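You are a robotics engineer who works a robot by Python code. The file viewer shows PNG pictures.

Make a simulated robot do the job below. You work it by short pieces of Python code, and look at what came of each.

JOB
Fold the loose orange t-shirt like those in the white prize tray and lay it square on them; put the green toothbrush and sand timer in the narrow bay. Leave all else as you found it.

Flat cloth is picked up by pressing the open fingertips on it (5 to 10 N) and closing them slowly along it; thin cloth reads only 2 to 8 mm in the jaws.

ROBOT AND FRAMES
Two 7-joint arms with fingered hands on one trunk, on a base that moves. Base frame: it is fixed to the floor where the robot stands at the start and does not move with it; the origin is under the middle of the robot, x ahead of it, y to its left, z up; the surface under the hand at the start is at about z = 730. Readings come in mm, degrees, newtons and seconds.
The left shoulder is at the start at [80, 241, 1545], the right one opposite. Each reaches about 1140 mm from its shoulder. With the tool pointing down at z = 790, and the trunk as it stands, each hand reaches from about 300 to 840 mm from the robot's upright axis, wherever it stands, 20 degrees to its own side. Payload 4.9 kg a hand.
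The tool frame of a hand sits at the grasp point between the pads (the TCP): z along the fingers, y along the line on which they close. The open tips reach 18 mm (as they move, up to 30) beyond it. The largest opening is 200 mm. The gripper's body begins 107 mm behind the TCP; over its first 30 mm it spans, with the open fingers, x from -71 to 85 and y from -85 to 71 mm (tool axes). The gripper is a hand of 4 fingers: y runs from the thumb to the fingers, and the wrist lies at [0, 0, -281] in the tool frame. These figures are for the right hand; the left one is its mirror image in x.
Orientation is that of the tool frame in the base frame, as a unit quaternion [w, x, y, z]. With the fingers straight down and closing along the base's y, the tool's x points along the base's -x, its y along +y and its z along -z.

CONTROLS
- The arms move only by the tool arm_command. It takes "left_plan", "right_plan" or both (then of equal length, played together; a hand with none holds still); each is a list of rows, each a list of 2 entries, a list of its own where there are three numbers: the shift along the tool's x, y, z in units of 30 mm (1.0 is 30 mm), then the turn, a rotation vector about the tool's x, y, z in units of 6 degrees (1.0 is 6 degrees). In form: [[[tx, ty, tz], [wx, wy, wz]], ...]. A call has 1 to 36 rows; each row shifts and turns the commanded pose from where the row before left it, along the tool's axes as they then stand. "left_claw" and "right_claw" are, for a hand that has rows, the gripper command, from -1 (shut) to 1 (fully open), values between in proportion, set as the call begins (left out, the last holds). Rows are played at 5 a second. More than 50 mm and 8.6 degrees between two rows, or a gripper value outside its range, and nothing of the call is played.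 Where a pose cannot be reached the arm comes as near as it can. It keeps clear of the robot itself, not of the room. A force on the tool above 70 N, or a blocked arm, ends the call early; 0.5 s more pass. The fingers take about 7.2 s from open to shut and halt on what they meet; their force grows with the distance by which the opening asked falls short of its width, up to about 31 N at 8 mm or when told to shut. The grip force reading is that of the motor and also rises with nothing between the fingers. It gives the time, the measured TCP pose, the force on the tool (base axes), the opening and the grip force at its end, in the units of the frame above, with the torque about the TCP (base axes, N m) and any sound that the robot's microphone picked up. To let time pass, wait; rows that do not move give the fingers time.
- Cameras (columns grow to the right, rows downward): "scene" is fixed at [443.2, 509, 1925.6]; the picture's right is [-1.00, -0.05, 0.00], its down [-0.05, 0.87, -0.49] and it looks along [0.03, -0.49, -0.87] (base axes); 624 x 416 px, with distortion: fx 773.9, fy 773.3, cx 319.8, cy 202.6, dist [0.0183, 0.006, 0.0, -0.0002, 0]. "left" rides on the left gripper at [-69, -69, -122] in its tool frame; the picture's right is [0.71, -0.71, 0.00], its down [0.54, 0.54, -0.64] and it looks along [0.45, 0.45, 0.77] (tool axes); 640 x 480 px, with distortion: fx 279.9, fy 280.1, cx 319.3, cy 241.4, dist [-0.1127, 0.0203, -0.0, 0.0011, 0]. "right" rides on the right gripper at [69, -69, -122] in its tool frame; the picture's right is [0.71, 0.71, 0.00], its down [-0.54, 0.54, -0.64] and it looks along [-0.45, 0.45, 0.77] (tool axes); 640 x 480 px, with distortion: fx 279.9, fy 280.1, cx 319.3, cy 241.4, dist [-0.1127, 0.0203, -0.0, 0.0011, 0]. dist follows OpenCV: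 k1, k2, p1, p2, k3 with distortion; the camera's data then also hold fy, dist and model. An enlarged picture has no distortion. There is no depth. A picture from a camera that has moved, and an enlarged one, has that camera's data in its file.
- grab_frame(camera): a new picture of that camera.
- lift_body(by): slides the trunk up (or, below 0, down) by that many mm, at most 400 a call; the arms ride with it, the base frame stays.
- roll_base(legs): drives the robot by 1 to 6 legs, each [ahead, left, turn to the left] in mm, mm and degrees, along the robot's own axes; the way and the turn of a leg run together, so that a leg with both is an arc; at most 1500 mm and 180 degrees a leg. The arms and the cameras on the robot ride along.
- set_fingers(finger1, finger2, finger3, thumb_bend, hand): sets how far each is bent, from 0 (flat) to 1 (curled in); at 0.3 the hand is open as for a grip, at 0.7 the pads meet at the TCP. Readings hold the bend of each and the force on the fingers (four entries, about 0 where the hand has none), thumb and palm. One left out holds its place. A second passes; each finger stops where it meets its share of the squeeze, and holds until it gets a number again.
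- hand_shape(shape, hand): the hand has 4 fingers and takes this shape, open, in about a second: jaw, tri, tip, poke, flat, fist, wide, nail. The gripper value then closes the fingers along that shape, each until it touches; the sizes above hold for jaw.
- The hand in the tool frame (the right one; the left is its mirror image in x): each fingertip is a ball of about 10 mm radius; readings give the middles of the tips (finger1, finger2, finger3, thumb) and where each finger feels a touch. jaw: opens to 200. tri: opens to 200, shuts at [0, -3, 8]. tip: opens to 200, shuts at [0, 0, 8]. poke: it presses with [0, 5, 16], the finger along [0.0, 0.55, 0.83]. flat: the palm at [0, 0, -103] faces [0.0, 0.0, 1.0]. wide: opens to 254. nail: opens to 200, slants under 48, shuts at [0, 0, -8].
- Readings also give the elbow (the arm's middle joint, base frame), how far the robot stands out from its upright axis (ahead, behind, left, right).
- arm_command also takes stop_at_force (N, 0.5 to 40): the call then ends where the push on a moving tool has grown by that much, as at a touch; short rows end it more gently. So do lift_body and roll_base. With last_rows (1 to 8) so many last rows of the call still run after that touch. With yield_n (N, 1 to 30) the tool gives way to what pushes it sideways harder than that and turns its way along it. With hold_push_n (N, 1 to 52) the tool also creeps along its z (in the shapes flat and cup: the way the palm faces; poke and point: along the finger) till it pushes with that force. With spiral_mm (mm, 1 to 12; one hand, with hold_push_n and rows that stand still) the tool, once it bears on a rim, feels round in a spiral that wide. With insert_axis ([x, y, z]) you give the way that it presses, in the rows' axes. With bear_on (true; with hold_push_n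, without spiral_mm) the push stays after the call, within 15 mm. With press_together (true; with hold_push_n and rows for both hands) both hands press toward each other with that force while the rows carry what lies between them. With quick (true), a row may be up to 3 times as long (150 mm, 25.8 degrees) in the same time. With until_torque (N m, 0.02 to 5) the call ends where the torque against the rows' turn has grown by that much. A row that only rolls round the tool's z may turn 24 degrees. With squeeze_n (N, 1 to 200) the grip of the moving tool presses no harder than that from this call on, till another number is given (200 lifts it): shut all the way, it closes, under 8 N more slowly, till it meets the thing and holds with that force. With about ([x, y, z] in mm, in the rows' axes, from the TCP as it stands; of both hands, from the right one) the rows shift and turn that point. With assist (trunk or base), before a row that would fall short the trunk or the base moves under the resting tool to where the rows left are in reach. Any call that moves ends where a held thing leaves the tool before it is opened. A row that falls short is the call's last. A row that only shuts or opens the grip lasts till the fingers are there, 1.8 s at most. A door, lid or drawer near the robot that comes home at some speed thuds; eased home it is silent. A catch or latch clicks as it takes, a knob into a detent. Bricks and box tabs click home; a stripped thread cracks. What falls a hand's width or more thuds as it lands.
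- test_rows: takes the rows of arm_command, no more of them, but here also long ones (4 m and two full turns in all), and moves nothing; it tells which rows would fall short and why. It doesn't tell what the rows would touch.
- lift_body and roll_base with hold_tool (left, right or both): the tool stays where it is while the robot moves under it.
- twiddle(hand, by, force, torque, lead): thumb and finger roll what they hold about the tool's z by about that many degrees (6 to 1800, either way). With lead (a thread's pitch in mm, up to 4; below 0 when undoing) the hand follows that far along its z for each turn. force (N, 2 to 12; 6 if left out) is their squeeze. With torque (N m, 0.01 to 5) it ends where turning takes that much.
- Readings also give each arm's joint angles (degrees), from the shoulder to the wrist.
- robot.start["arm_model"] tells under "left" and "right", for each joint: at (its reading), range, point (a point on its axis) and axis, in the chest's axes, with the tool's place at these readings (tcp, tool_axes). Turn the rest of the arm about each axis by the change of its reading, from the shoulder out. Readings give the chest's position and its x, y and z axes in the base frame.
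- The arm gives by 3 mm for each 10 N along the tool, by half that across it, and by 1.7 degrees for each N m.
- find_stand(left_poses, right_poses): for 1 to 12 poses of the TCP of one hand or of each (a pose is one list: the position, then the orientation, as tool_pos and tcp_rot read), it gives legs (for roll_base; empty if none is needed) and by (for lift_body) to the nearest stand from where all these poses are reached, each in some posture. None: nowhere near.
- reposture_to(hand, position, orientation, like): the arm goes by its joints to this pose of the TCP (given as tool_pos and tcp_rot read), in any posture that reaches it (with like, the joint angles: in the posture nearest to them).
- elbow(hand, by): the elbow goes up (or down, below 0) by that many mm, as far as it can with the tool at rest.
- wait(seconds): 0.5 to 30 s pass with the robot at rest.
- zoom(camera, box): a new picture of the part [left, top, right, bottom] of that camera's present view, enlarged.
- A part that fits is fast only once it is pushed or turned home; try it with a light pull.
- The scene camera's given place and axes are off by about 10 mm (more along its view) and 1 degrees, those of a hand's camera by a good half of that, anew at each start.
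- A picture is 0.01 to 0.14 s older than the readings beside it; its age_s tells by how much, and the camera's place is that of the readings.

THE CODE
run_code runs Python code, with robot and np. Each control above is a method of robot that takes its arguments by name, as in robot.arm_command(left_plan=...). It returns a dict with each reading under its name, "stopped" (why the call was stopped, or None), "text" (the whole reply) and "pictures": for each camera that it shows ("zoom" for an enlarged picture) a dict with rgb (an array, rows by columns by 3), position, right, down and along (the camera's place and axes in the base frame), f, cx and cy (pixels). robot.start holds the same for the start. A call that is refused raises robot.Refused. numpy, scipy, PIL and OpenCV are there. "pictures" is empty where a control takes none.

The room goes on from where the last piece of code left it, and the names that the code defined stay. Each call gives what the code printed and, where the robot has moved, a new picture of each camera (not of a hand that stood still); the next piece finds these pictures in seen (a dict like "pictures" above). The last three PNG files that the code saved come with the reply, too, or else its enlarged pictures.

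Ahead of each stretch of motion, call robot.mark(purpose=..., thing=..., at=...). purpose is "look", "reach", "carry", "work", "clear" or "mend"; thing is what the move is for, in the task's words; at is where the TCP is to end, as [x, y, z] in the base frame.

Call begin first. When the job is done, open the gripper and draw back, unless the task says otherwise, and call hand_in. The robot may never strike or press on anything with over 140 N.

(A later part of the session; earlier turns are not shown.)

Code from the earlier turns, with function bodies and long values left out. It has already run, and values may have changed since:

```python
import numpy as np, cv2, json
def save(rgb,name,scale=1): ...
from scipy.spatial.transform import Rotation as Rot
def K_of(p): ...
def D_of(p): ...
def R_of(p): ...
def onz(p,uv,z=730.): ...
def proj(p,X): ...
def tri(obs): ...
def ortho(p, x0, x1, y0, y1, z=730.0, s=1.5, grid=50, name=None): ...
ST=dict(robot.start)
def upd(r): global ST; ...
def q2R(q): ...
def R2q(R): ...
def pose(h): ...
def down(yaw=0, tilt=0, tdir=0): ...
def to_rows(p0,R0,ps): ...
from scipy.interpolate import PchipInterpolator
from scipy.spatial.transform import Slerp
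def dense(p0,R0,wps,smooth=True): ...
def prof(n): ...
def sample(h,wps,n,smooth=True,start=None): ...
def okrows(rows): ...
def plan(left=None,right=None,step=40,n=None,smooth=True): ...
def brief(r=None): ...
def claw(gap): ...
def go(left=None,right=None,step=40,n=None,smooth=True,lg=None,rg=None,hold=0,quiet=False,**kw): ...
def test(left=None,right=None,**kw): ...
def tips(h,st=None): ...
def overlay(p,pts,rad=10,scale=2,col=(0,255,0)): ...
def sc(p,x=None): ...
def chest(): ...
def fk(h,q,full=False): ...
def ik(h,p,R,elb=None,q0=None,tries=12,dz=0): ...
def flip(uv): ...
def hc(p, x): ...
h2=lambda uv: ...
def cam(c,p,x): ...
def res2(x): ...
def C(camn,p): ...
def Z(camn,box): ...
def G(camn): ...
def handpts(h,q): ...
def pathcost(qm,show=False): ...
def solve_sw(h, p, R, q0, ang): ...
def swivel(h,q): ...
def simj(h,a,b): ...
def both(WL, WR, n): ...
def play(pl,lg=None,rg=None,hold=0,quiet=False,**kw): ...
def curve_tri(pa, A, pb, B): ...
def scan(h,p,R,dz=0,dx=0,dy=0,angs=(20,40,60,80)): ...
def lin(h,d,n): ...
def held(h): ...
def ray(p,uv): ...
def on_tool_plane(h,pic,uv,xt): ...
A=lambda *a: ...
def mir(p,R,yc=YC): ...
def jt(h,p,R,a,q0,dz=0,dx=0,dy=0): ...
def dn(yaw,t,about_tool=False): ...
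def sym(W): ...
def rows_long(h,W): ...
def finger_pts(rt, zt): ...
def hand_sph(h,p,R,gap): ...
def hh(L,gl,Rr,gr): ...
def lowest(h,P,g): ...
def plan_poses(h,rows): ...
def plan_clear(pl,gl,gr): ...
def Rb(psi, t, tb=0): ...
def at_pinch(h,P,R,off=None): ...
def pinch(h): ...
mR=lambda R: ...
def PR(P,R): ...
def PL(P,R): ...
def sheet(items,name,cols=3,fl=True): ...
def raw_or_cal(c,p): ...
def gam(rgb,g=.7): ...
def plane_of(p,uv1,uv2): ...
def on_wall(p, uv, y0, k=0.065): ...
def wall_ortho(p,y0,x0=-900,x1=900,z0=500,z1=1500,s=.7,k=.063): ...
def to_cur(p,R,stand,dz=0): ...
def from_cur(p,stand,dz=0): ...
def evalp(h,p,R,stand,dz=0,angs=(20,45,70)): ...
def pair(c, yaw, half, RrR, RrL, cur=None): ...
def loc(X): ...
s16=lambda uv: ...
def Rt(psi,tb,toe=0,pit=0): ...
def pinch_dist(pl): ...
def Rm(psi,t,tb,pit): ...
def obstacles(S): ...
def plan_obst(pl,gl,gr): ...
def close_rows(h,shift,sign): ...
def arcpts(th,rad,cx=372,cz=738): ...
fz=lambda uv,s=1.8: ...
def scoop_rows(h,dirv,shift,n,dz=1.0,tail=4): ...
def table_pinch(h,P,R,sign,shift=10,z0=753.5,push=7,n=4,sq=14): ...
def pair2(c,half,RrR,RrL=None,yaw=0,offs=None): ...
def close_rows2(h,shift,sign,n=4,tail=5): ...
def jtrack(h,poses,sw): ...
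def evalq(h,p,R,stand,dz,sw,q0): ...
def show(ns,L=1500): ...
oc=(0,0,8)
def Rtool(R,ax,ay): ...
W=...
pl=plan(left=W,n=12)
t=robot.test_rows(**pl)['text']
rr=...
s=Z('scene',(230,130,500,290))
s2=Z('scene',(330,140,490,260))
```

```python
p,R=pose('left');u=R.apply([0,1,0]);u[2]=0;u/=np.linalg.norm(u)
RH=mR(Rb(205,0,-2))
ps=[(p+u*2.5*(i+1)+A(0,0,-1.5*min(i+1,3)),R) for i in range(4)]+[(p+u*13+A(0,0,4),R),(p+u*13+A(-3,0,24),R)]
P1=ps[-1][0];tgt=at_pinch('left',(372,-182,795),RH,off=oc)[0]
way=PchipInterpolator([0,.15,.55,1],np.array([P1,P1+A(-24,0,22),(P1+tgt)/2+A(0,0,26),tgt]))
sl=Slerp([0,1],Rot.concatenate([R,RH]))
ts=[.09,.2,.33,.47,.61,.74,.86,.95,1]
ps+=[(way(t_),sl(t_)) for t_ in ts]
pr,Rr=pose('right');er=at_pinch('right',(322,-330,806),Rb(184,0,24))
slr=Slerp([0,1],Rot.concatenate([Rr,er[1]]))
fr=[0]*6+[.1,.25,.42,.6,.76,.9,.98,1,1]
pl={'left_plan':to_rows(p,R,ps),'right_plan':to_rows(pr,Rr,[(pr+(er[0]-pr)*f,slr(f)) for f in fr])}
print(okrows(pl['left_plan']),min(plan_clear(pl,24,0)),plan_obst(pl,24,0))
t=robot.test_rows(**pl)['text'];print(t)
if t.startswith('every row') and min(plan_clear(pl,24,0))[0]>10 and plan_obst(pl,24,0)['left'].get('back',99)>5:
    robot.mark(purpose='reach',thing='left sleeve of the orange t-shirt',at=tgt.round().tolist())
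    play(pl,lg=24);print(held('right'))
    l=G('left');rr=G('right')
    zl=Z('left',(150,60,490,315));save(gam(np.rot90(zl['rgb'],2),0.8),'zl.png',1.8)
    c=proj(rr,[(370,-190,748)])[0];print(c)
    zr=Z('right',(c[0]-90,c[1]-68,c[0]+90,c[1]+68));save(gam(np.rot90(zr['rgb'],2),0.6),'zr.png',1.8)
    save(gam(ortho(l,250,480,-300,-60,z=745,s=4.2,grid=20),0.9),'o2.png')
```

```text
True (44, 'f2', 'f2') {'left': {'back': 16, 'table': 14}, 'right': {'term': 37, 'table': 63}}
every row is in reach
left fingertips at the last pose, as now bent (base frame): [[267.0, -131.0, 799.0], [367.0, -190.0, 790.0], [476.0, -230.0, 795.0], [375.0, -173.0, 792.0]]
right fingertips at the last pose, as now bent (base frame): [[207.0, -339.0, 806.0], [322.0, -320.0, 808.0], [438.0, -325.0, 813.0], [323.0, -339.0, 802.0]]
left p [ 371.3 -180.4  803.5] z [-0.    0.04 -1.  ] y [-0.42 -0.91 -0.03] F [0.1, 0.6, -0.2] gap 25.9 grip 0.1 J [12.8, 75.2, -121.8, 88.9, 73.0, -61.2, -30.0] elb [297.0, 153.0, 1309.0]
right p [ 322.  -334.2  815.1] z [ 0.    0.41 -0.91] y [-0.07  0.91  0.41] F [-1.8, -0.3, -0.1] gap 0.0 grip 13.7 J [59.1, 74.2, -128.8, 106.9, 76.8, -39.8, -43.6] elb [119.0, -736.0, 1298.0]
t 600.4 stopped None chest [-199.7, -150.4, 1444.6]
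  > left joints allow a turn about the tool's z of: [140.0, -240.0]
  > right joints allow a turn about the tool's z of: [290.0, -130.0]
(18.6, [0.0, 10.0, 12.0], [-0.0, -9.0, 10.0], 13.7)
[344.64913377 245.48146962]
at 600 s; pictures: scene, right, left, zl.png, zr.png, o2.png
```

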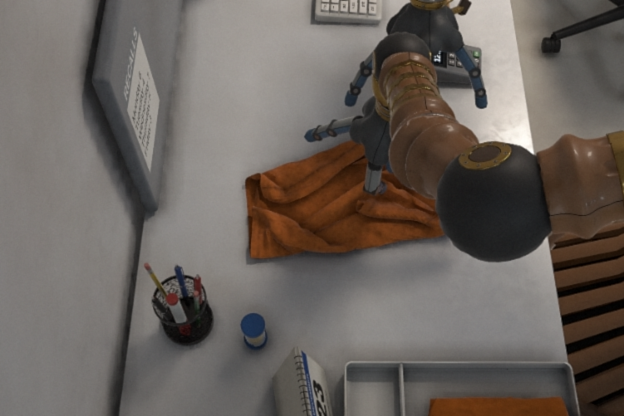

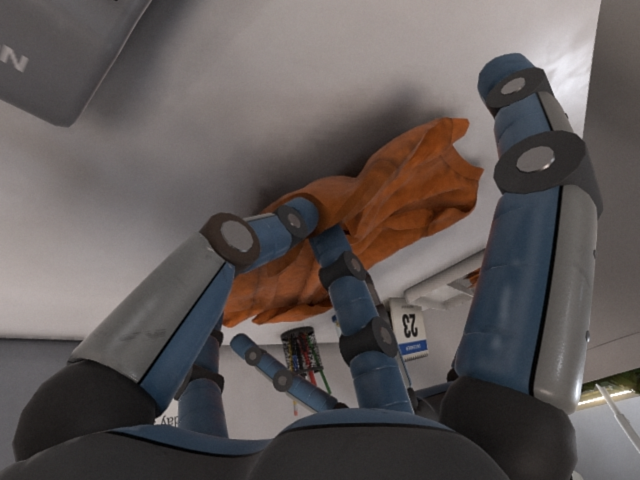

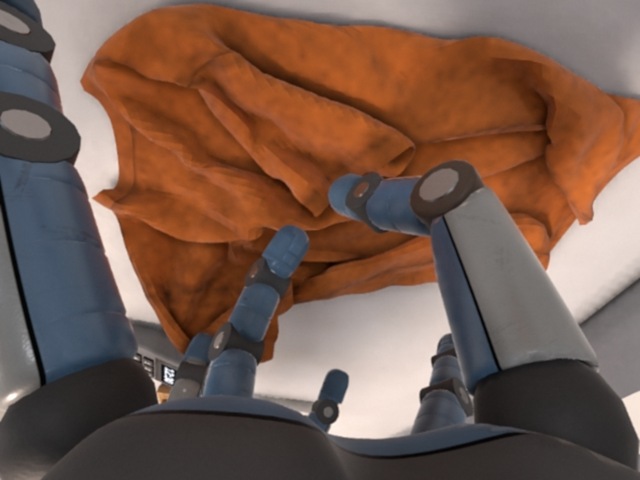

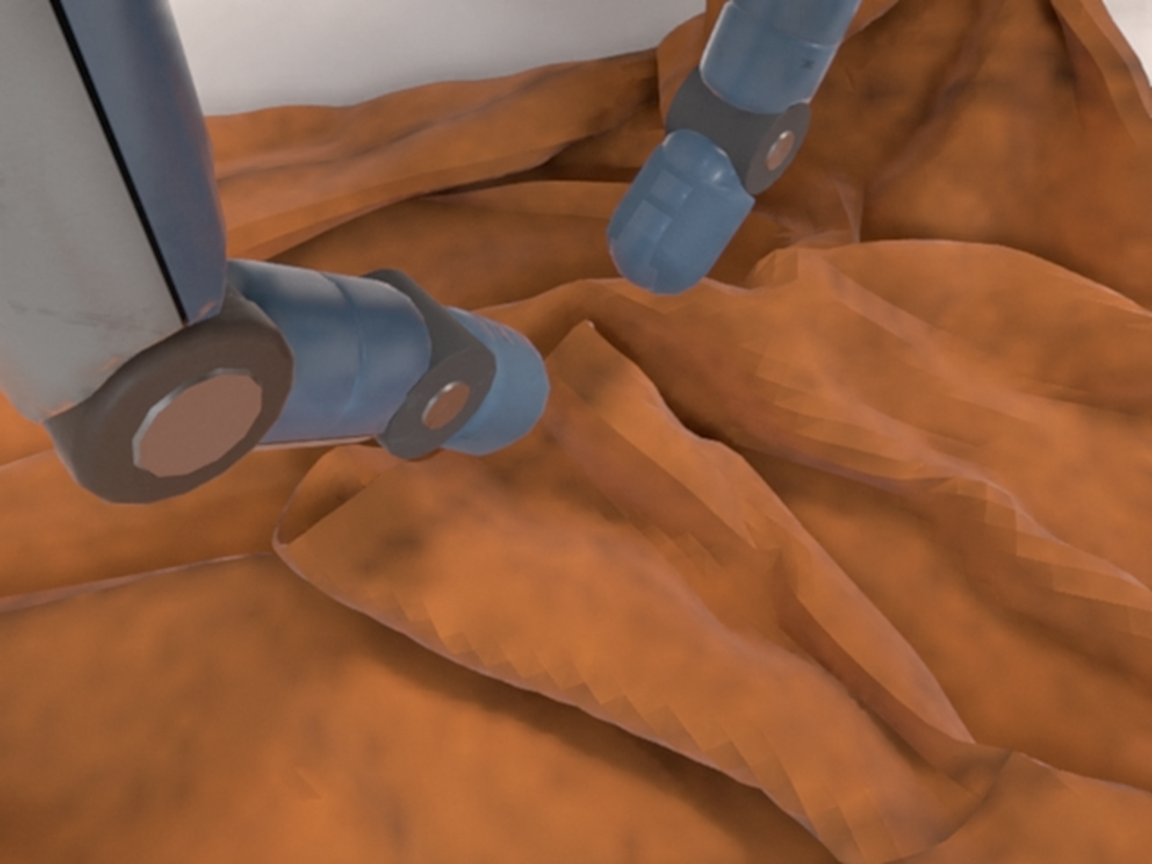

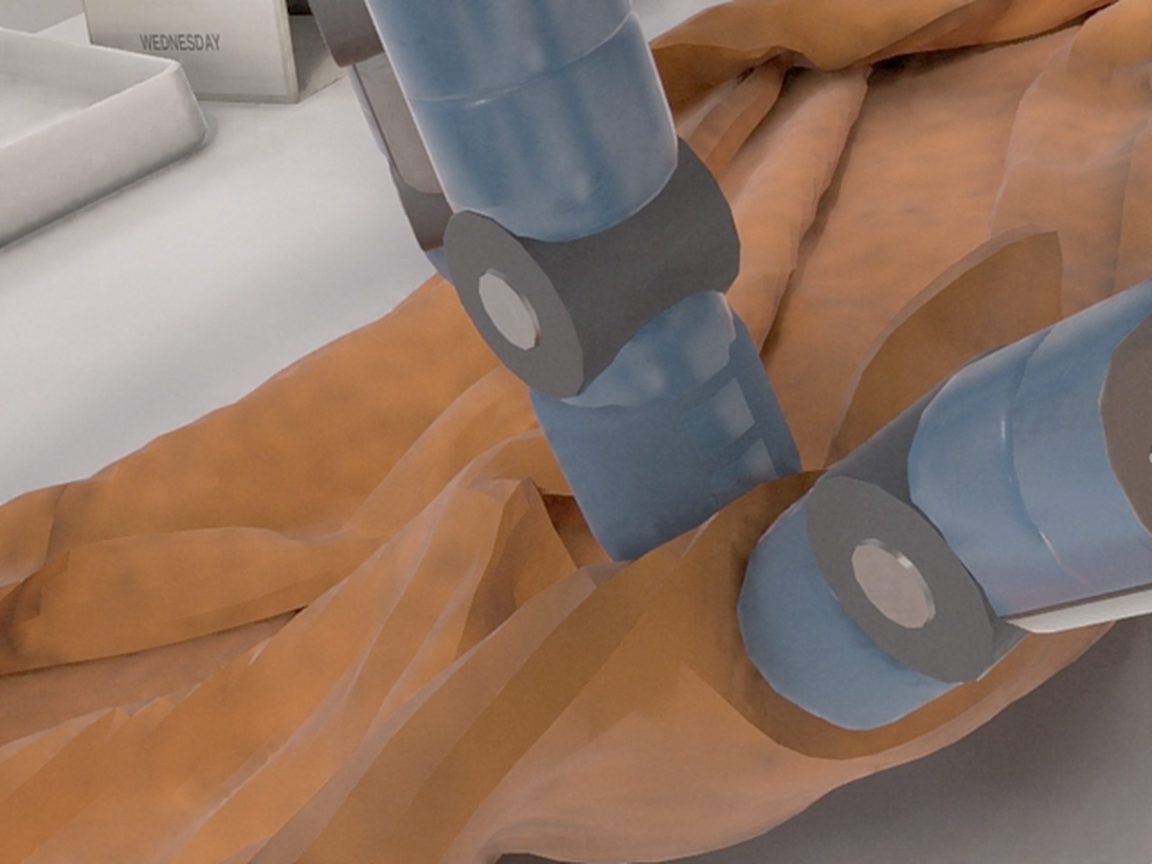

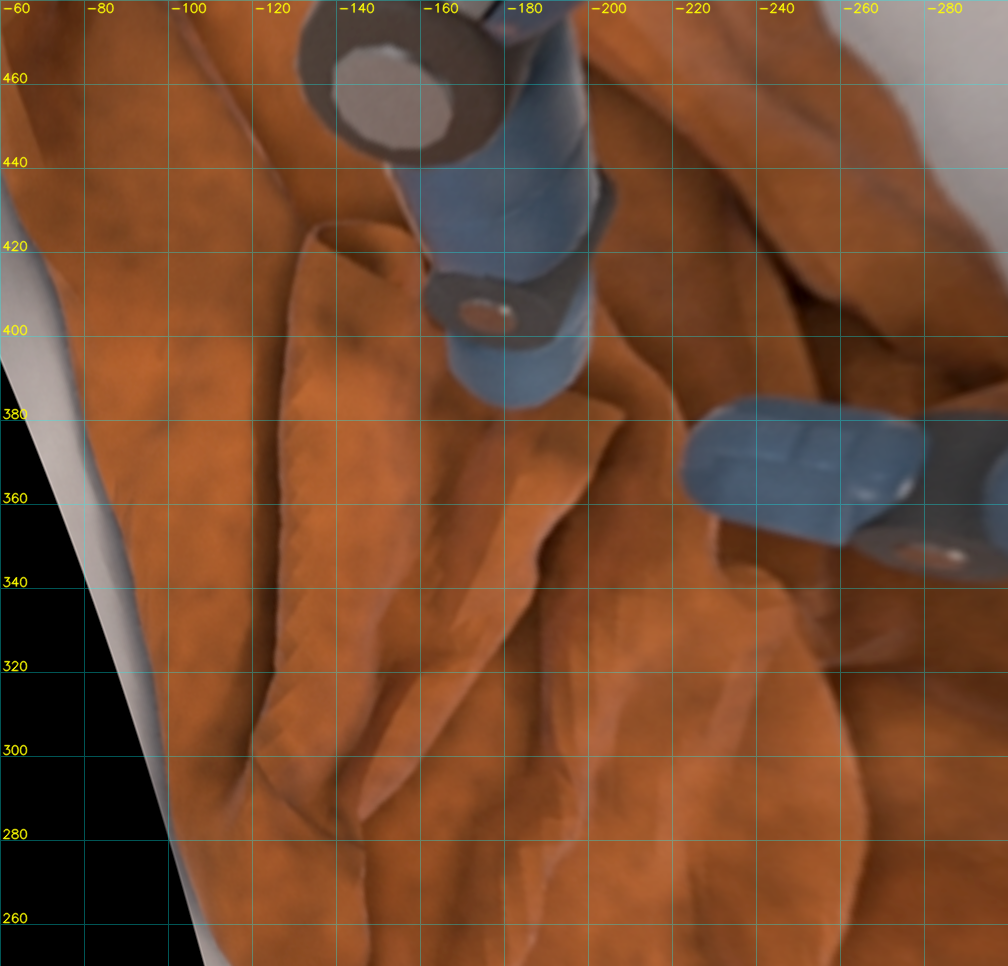

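```python
def flp(uv,s): return ((640*s-uv[0])/s-.5,(480*s-uv[1])/s-.5)
print(s2['rgb'].shape)
for k,a,b in[('tip',(590,321),(428,262)),('loopL',(277,545),(270,495)),('loopFar',(335,448),(268,413)),('arm',(1010,752),(812,492)),('edgeKink',(697,435),(530,333)),('ruck',(583,281),(405,226))]:
    X,e=tri([(zl,flp(a,1.8)),(s2,(b[0]/2,b[1]/2))]);print(k,X.round(),np.round(e,1))
```

```text
(414, 624, 3)
tip [ 378. -200.  759.] [0.9 0.9]
loopL [ 417. -130.  760.] [1.9 1.9]
loopFar [ 417. -153.  760.] [0.7 0.7]
arm [ 279. -146.  745.] [1.1 1.1]
edgeKink [ 349. -199.  724.] [0.7 0.7]
ruck [ 384. -211.  757.] [0.8 0.8]
at 600 s; pictures: none, as the robot has not moved
```

```python
RS=mR(Rb(185,0,0))
W=[at_pinch('left',(384,-148,785),mR(Rb(190,0,0)),off=oc),at_pinch('left',(386,-142,748.5),RS,off=oc)]
pl=plan(left=W,n=6);print(min(plan_clear(pl,40,0)))
play(pl,lg=40,quiet=True);print(tips('left').round(1),ST['left_ft_force'])
zl=Z('left',(170,90,470,315));save(gam(np.rot90(zl['rgb'],2),0.8),'zl0.png',1.4)
r=upd(robot.arm_command(left_plan=scoop_rows('left',(0,1,0),2,7,dz=3.0),left_claw=-1,squeeze_n=14))
print(held('left'),pinch('left').round(1),ST['left_ft_force'])
zl=Z('left',(170,90,470,315));save(gam(np.rot90(zl['rgb'],2),0.8),'zl.png',1.4)
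```

```text
(47, 'f2', 'f2')
[[ 241.  -128.8  768.8]
 [ 383.4 -172.   748.4]
 [ 531.4 -155.8  770.1]
 [ 388.8 -113.1  748. ]] [0.1, 1.4, 1.0]
(17.7, [-0.0, 8.0, 13.0], [0.0, -9.0, 12.0], 13.7) [ 386.1 -139.7  746.6] [-0.7, 1.5, 0.5]
at 606 s; pictures: scene, left, zl0.png, zl.png
```

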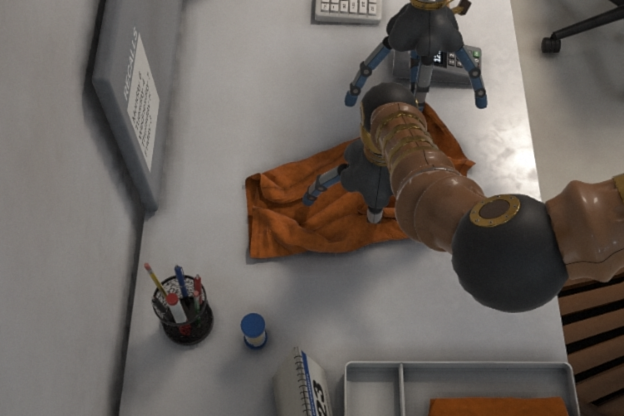

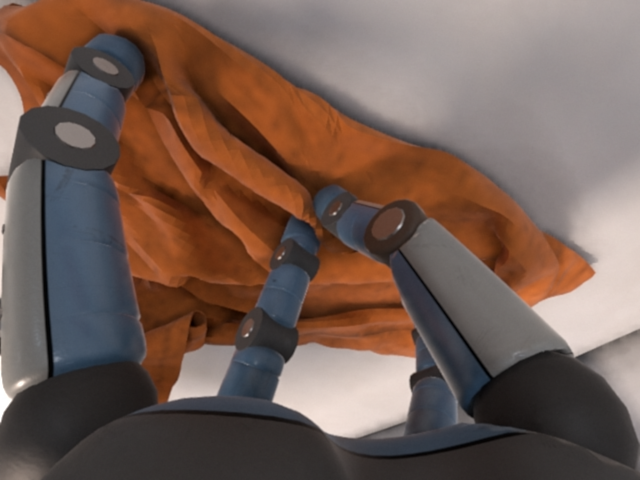

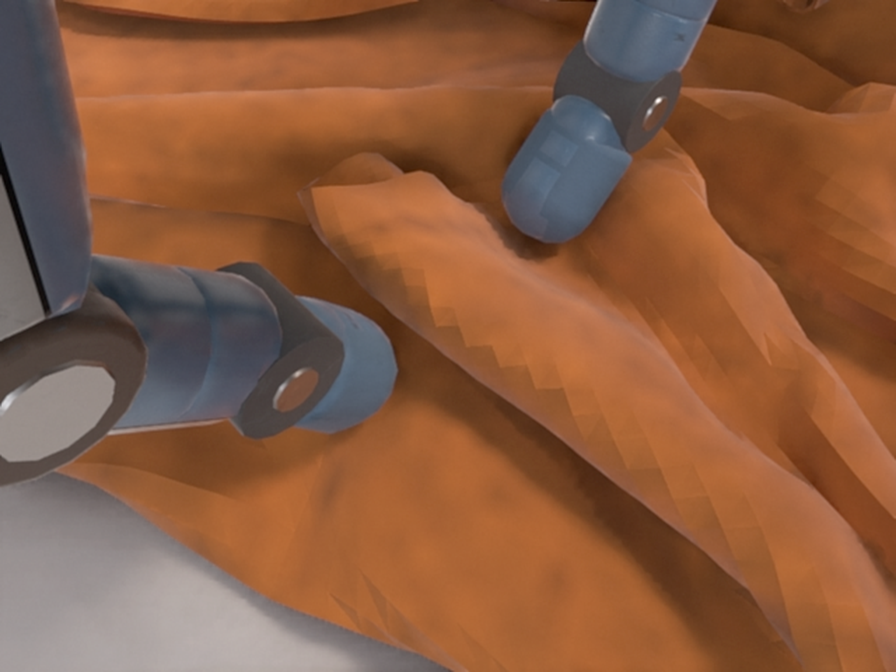

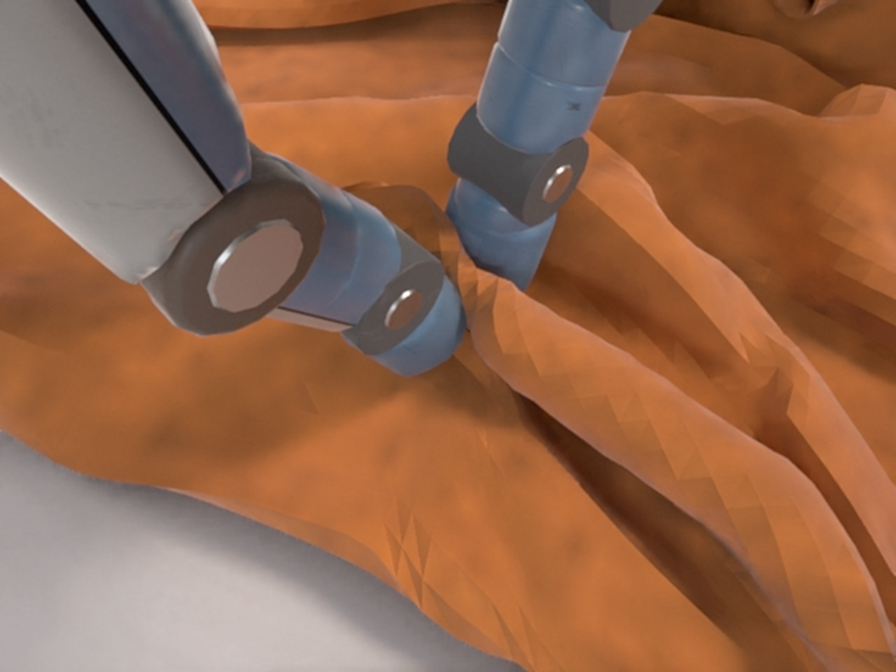

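```python
WL=[at_pinch('left',(384,-136,772),mR(Rb(185,0,2))),at_pinch('left',(368,-85,815),mR(Rb(183,0,10))),at_pinch('left',(345,-15,808),mR(Rb(180,0,20)))]
pl=plan(left=WL,n=11)
print(min(plan_clear(pl,0,0)),plan_obst(pl,0,0))
robot.mark(purpose='mend',thing='rucked back of the orange t-shirt',at=WL[-1][0].round().tolist())
play(pl);print(held('left'),held('right'))
rr=G('right');l=G('left')
s=Z('scene',(220,90,540,320));save(gam(ortho(s,130,670,-380,60,z=738,s=2,grid=50),0.7),'o.png')
save(gam(np.rot90(rr['rgb'],2),0.7),'r.png',1.8);save(gam(np.rot90(l['rgb'],2),0.9),'l.png',1.8)
```

```text
(97, 'palm', 'f2') {'left': {'table': 17}}
left p [345.3 -10.7 819.2] z [-0.   -0.34 -0.94] y [ 0.   -0.94  0.34] F [-0.7, 1.1, -0.9] gap 0.0 grip 13.9 J [49.4, 75.1, -126.8, 105.1, 73.5, -42.5, -28.9] elb [175.0, 395.0, 1306.0]
right p [ 322.1 -333.7  815.1] z [ 0.    0.41 -0.91] y [-0.07  0.91  0.4 ] F [0.1, -0.7, -0.2] gap 0.0 grip 14.3 J [59.1, 74.2, -128.8, 106.8, 76.9, -39.8, -43.8] elb [119.0, -736.0, 1298.0]
t 609.1 stopped None chest [-200.1, -148.8, 1444.3]
  > left joints allow a turn about the tool's z of: [150.0, -240.0]
(18.4, [-0.0, 8.0, 13.0], [0.0, -10.0, 11.0], 13.9) (18.6, [0.0, 10.0, 12.0], [-0.0, -9.0, 10.0], 14.3)
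at 609 s; pictures: scene, left, o.png, r.png, l.png
```

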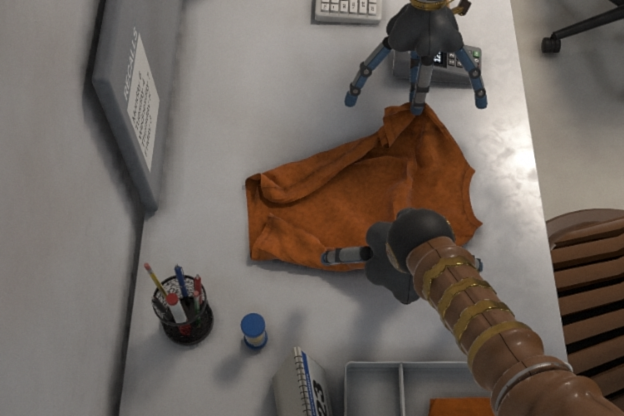

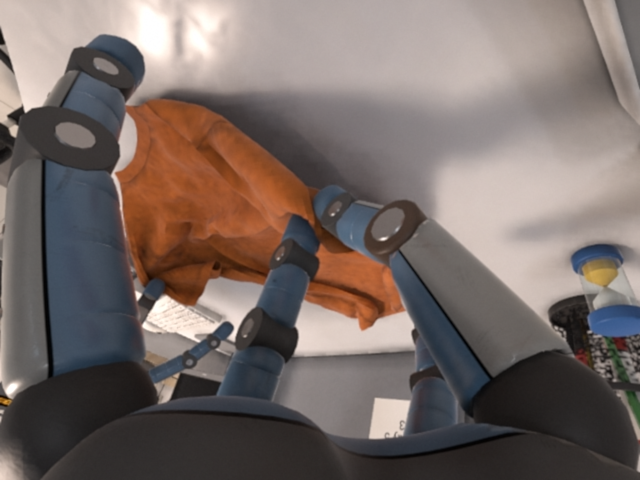

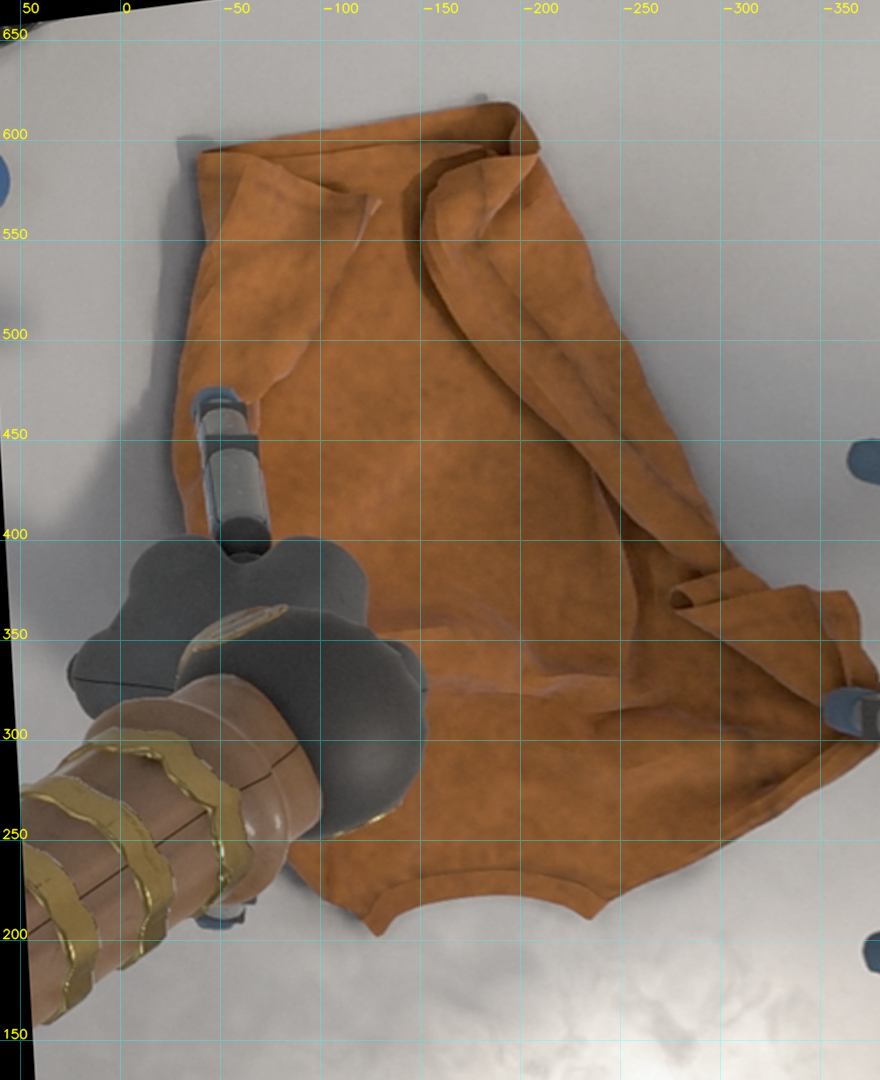

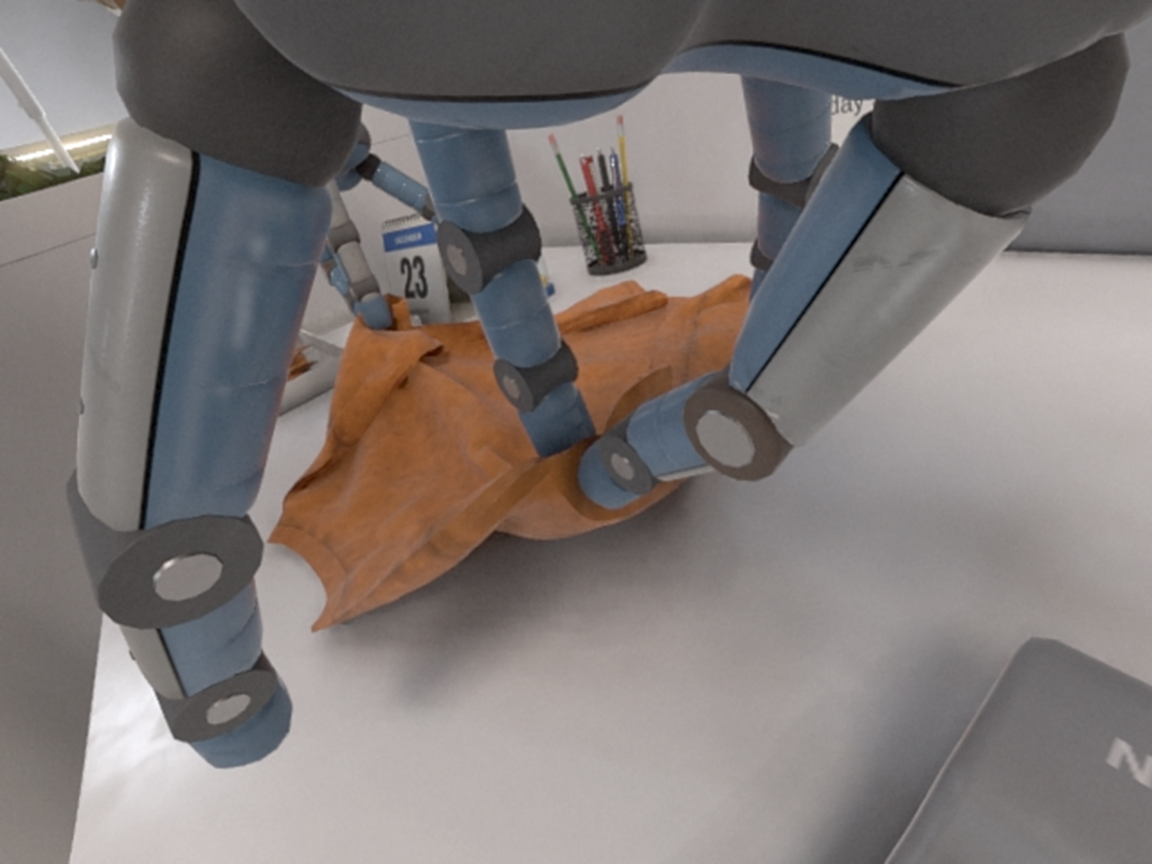

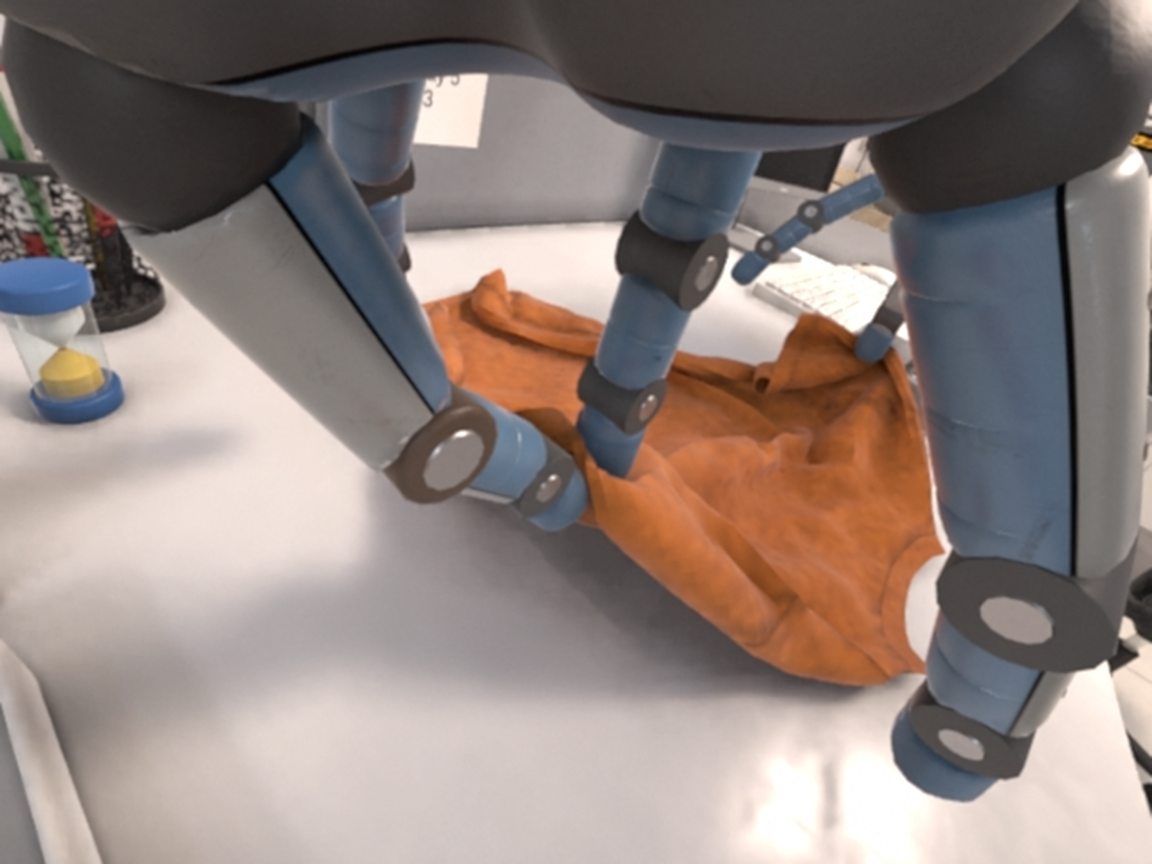

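```python
c0=A(201,-183,0);ax=A(.989,.148,0);lt=A(-.148,.989,0)
def SP(lon,lat,z): return c0+ax*lon+lt*lat+A(0,0,z)
WL=[at_pinch('left',SP(155,118,818),mR(Rb(176,0,14))),at_pinch('left',SP(150,78,822),mR(Rb(174,0,8))),at_pinch('left',SP(148,34,802),mR(Rb(172,0,2))),at_pinch('left',SP(148,10,770),mR(Rb(172,0,-2)))]
pr,Rr=pose('right')
WR=[(pr+A(-3,0,-1),Rr),(pr+A(-6,1,-2),Rr),(pr+A(-8,2,-3),Rr),(pr+A(-9,2,-3),Rr)]
pl,d=both(WL,WR,13)
print([w[0].round() for w in WL],min(plan_clear(pl,0,0)),plan_obst(pl,0,0))
robot.mark(purpose='work',thing='left sleeve of the orange t-shirt',at=WL[-1][0].round().tolist())
play(pl);print(held('left'),held('right'))
rr=G('right');l=G('left')
s=Z('scene',(220,90,540,320));save(gam(ortho(s,130,670,-380,60,z=738,s=2,grid=50),0.7),'o.png')
save(gam(ortho(l,170,500,-300,-20,z=740,s=3.2,grid=20),0.9),'o2.png')
save(gam(np.rot90(l['rgb'],2),0.9),'l.png',1.8)
```

```text
[array([337., -41., 830.]), array([338., -83., 834.]), array([ 343., -128.,  814.]), array([ 346., -152.,  782.])] (73, 'f2', 'f2') {'left': {'table': 32}, 'right': {'term': 36, 'table': 59}}
left p [ 346.1 -153.2  783.1] z [ 0.    0.03 -1.  ] y [ 0.14 -0.99 -0.03] F [0.3, 0.0, -0.5] gap 0.0 grip 13.7 J [19.0, 70.0, -120.8, 93.0, 64.9, -64.1, 4.0] elb [275.0, 194.0, 1273.0]
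right p [ 312.9 -332.   812.7] z [ 0.01  0.41 -0.91] y [-0.07  0.91  0.41] F [-0.2, -3.2, 0.2] gap 0.0 grip 14.0 J [59.6, 73.8, -129.5, 107.8, 75.0, -39.7, -42.2] elb [116.0, -737.0, 1296.0]
t 612.1 stopped None chest [-199.7, -150.5, 1445.4]
  > left joints allow a turn about the tool's z of: [180.0, -210.0]
  > right joints allow a turn about the tool's z of: [260.0, -140.0]
(18.4, [-0.0, 8.0, 13.0], [0.0, -10.0, 11.0], 13.7) (18.6, [0.0, 10.0, 12.0], [-0.0, -9.0, 10.0], 14.0)
at 612 s; pictures: scene, right, left, o.png, o2.png, l.png
```

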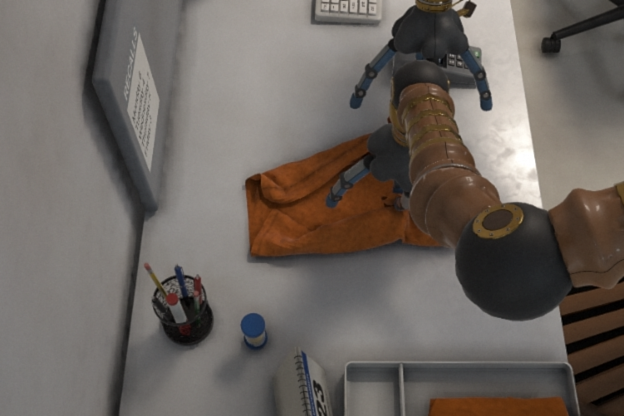

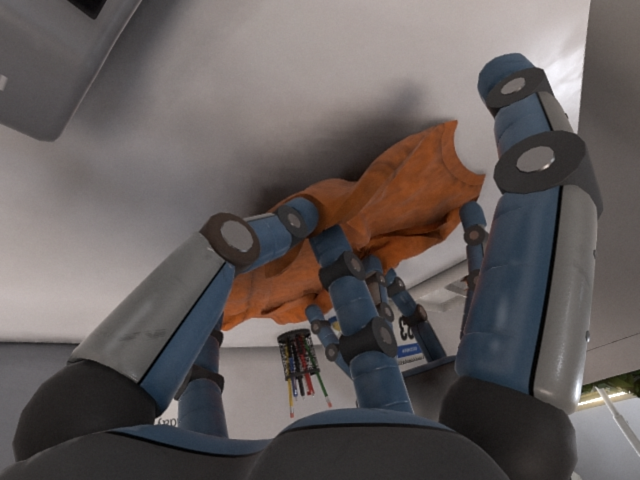

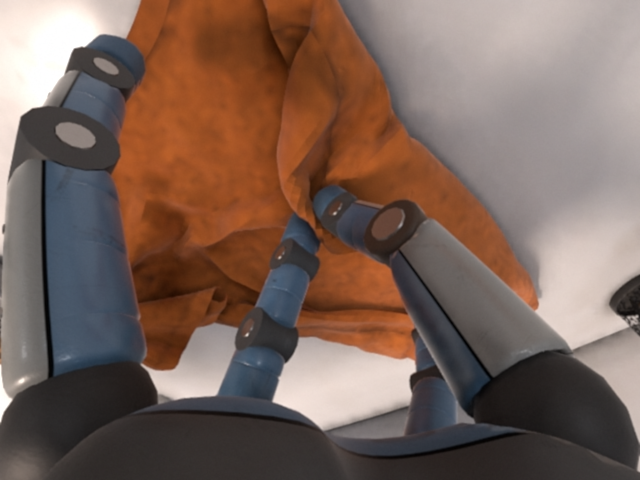

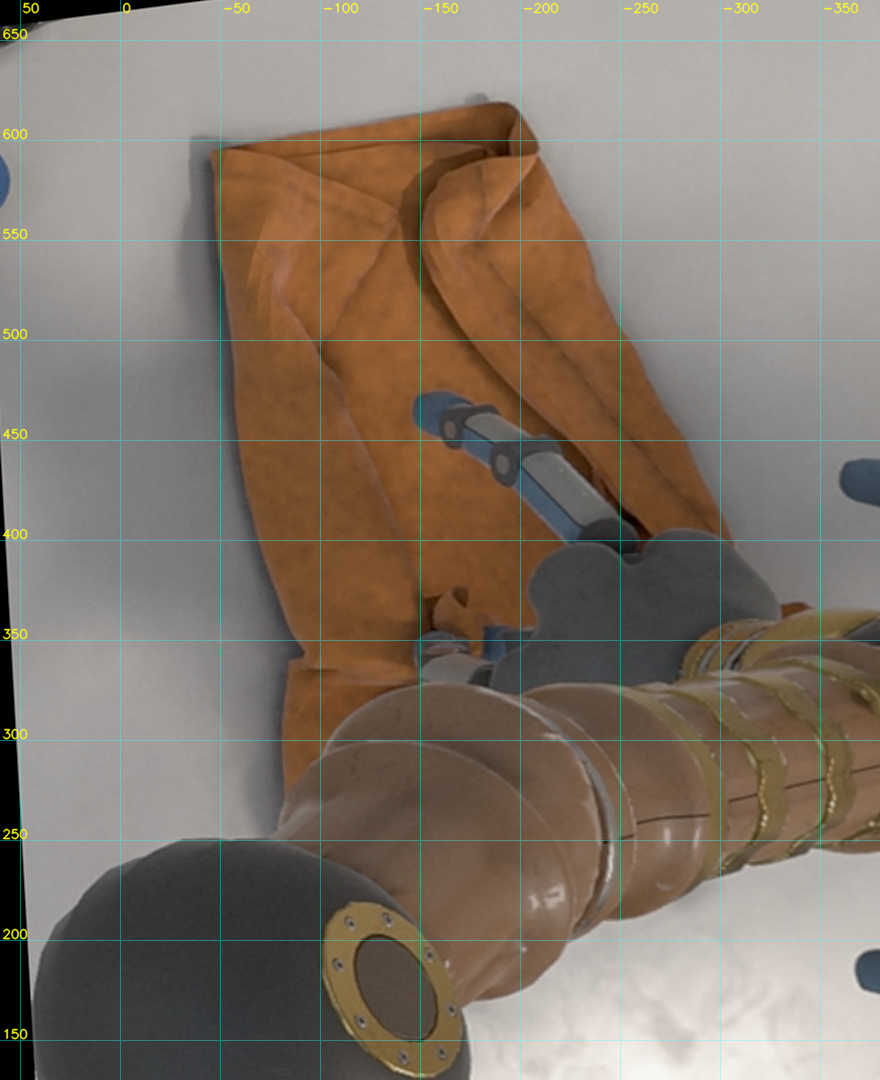

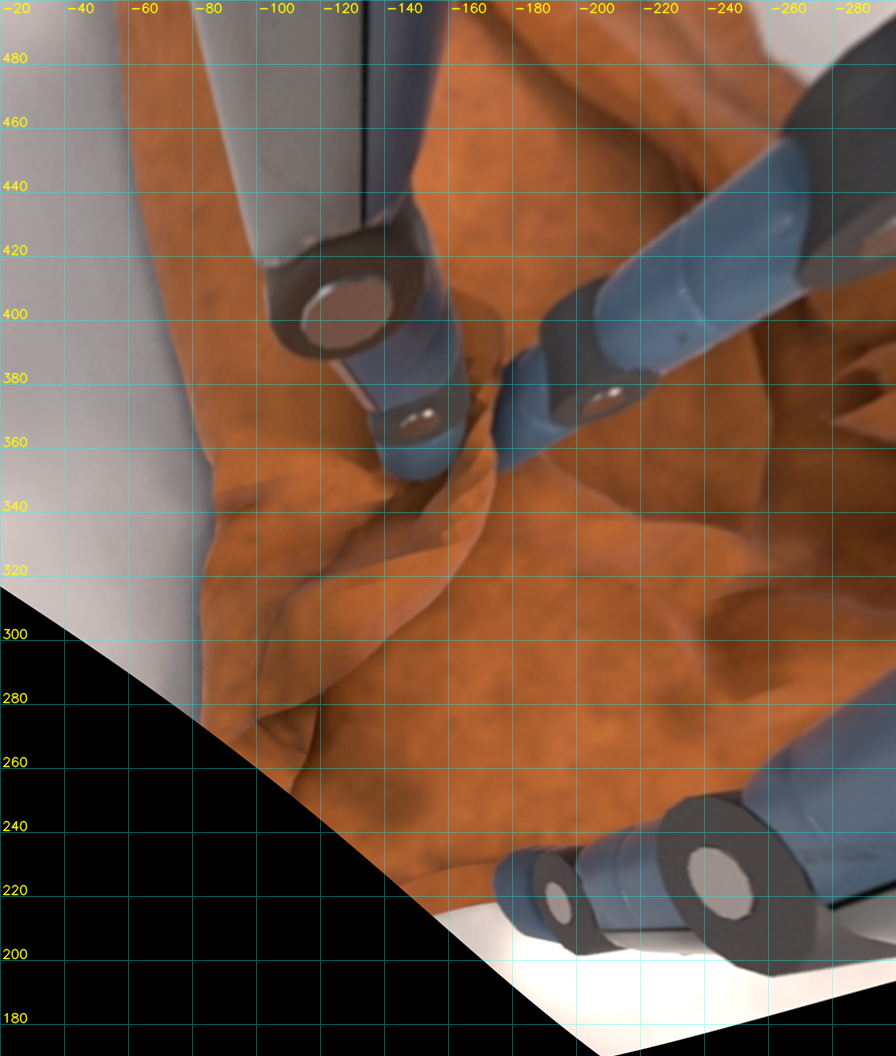

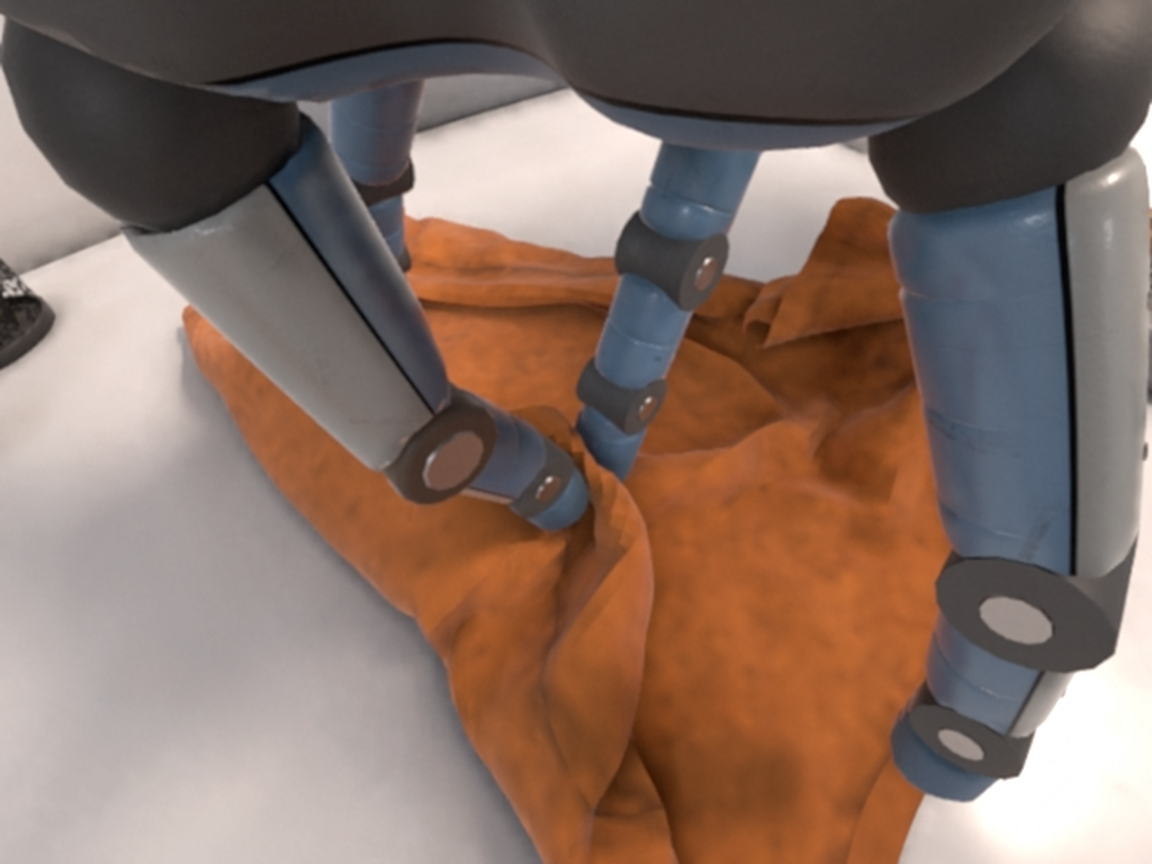

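```python
R0=mR(Rb(172,0,0))
go(left=[at_pinch('left',(358,-153,760),R0),at_pinch('left',(366,-155,751),R0)],n=4,quiet=True)
p,R=pose('left');u=R.apply([0,1,0]);u[2]=0;u/=np.linalg.norm(u)
RH=mR(Rb(178,0,16))
ps=[(p+u*2*(i+1),R) for i in range(4)]+[(p+u*10+A(0,0,9),R),(p+u*10+A(0,0,28),R)]
P1=ps[-1][0];tgt=at_pinch('left',(330,10,850),RH,off=oc)[0]
way=PchipInterpolator([0,.15,.55,1],np.array([P1,P1+A(-3,16,24),(P1+tgt)/2+A(0,0,22),tgt]))
sl=Slerp([0,1],Rot.concatenate([R,RH]))
ps+=[(way(t_),sl(t_)) for t_ in [.12,.28,.46,.64,.8,.93,1]]
pl={'left_plan':to_rows(p,R,ps)}
print(okrows(pl['left_plan']),min(plan_clear(pl,24,0)),plan_obst(pl,24,0))
robot.mark(purpose='clear',thing='left sleeve of the orange t-shirt',at=tgt.round().tolist())
play(pl,lg=24);print(held('right'))
rr=G('right');l=G('left')
s=Z('scene',(220,90,540,320));save(gam(ortho(s,130,670,-380,60,z=738,s=2,grid=50),0.7),'o.png')
save(gam(np.rot90(l['rgb'],2),0.9),'l.png',1.8)
```

```text
True (75, 'f2', 'f2') {'left': {'table': 13}}
left p [330.2  13.4 857.5] z [ 0.   -0.27 -0.96] y [ 0.03 -0.96  0.27] F [-1.0, -0.2, 1.1] gap 24.6 grip 0.1 J [51.9, 79.0, -125.8, 111.9, 70.5, -47.6, -22.2] elb [168.0, 414.0, 1336.0]
right p [ 312.9 -331.4  812.7] z [ 0.    0.41 -0.91] y [-0.07  0.91  0.4 ] F [0.4, -0.9, 0.7] gap 0.0 grip 14.4 J [59.6, 73.8, -129.5, 107.6, 75.3, -39.6, -42.5] elb [115.0, -737.0, 1296.0]
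t 616.6 stopped None chest [-200.4, -148.4, 1445.5]
  > left joints allow a turn about the tool's z of: [160.0, -240.0]
(18.6, [0.0, 10.0, 12.0], [-0.0, -9.0, 10.0], 14.4)
at 617 s; pictures: scene, left, o.png, l.png
```

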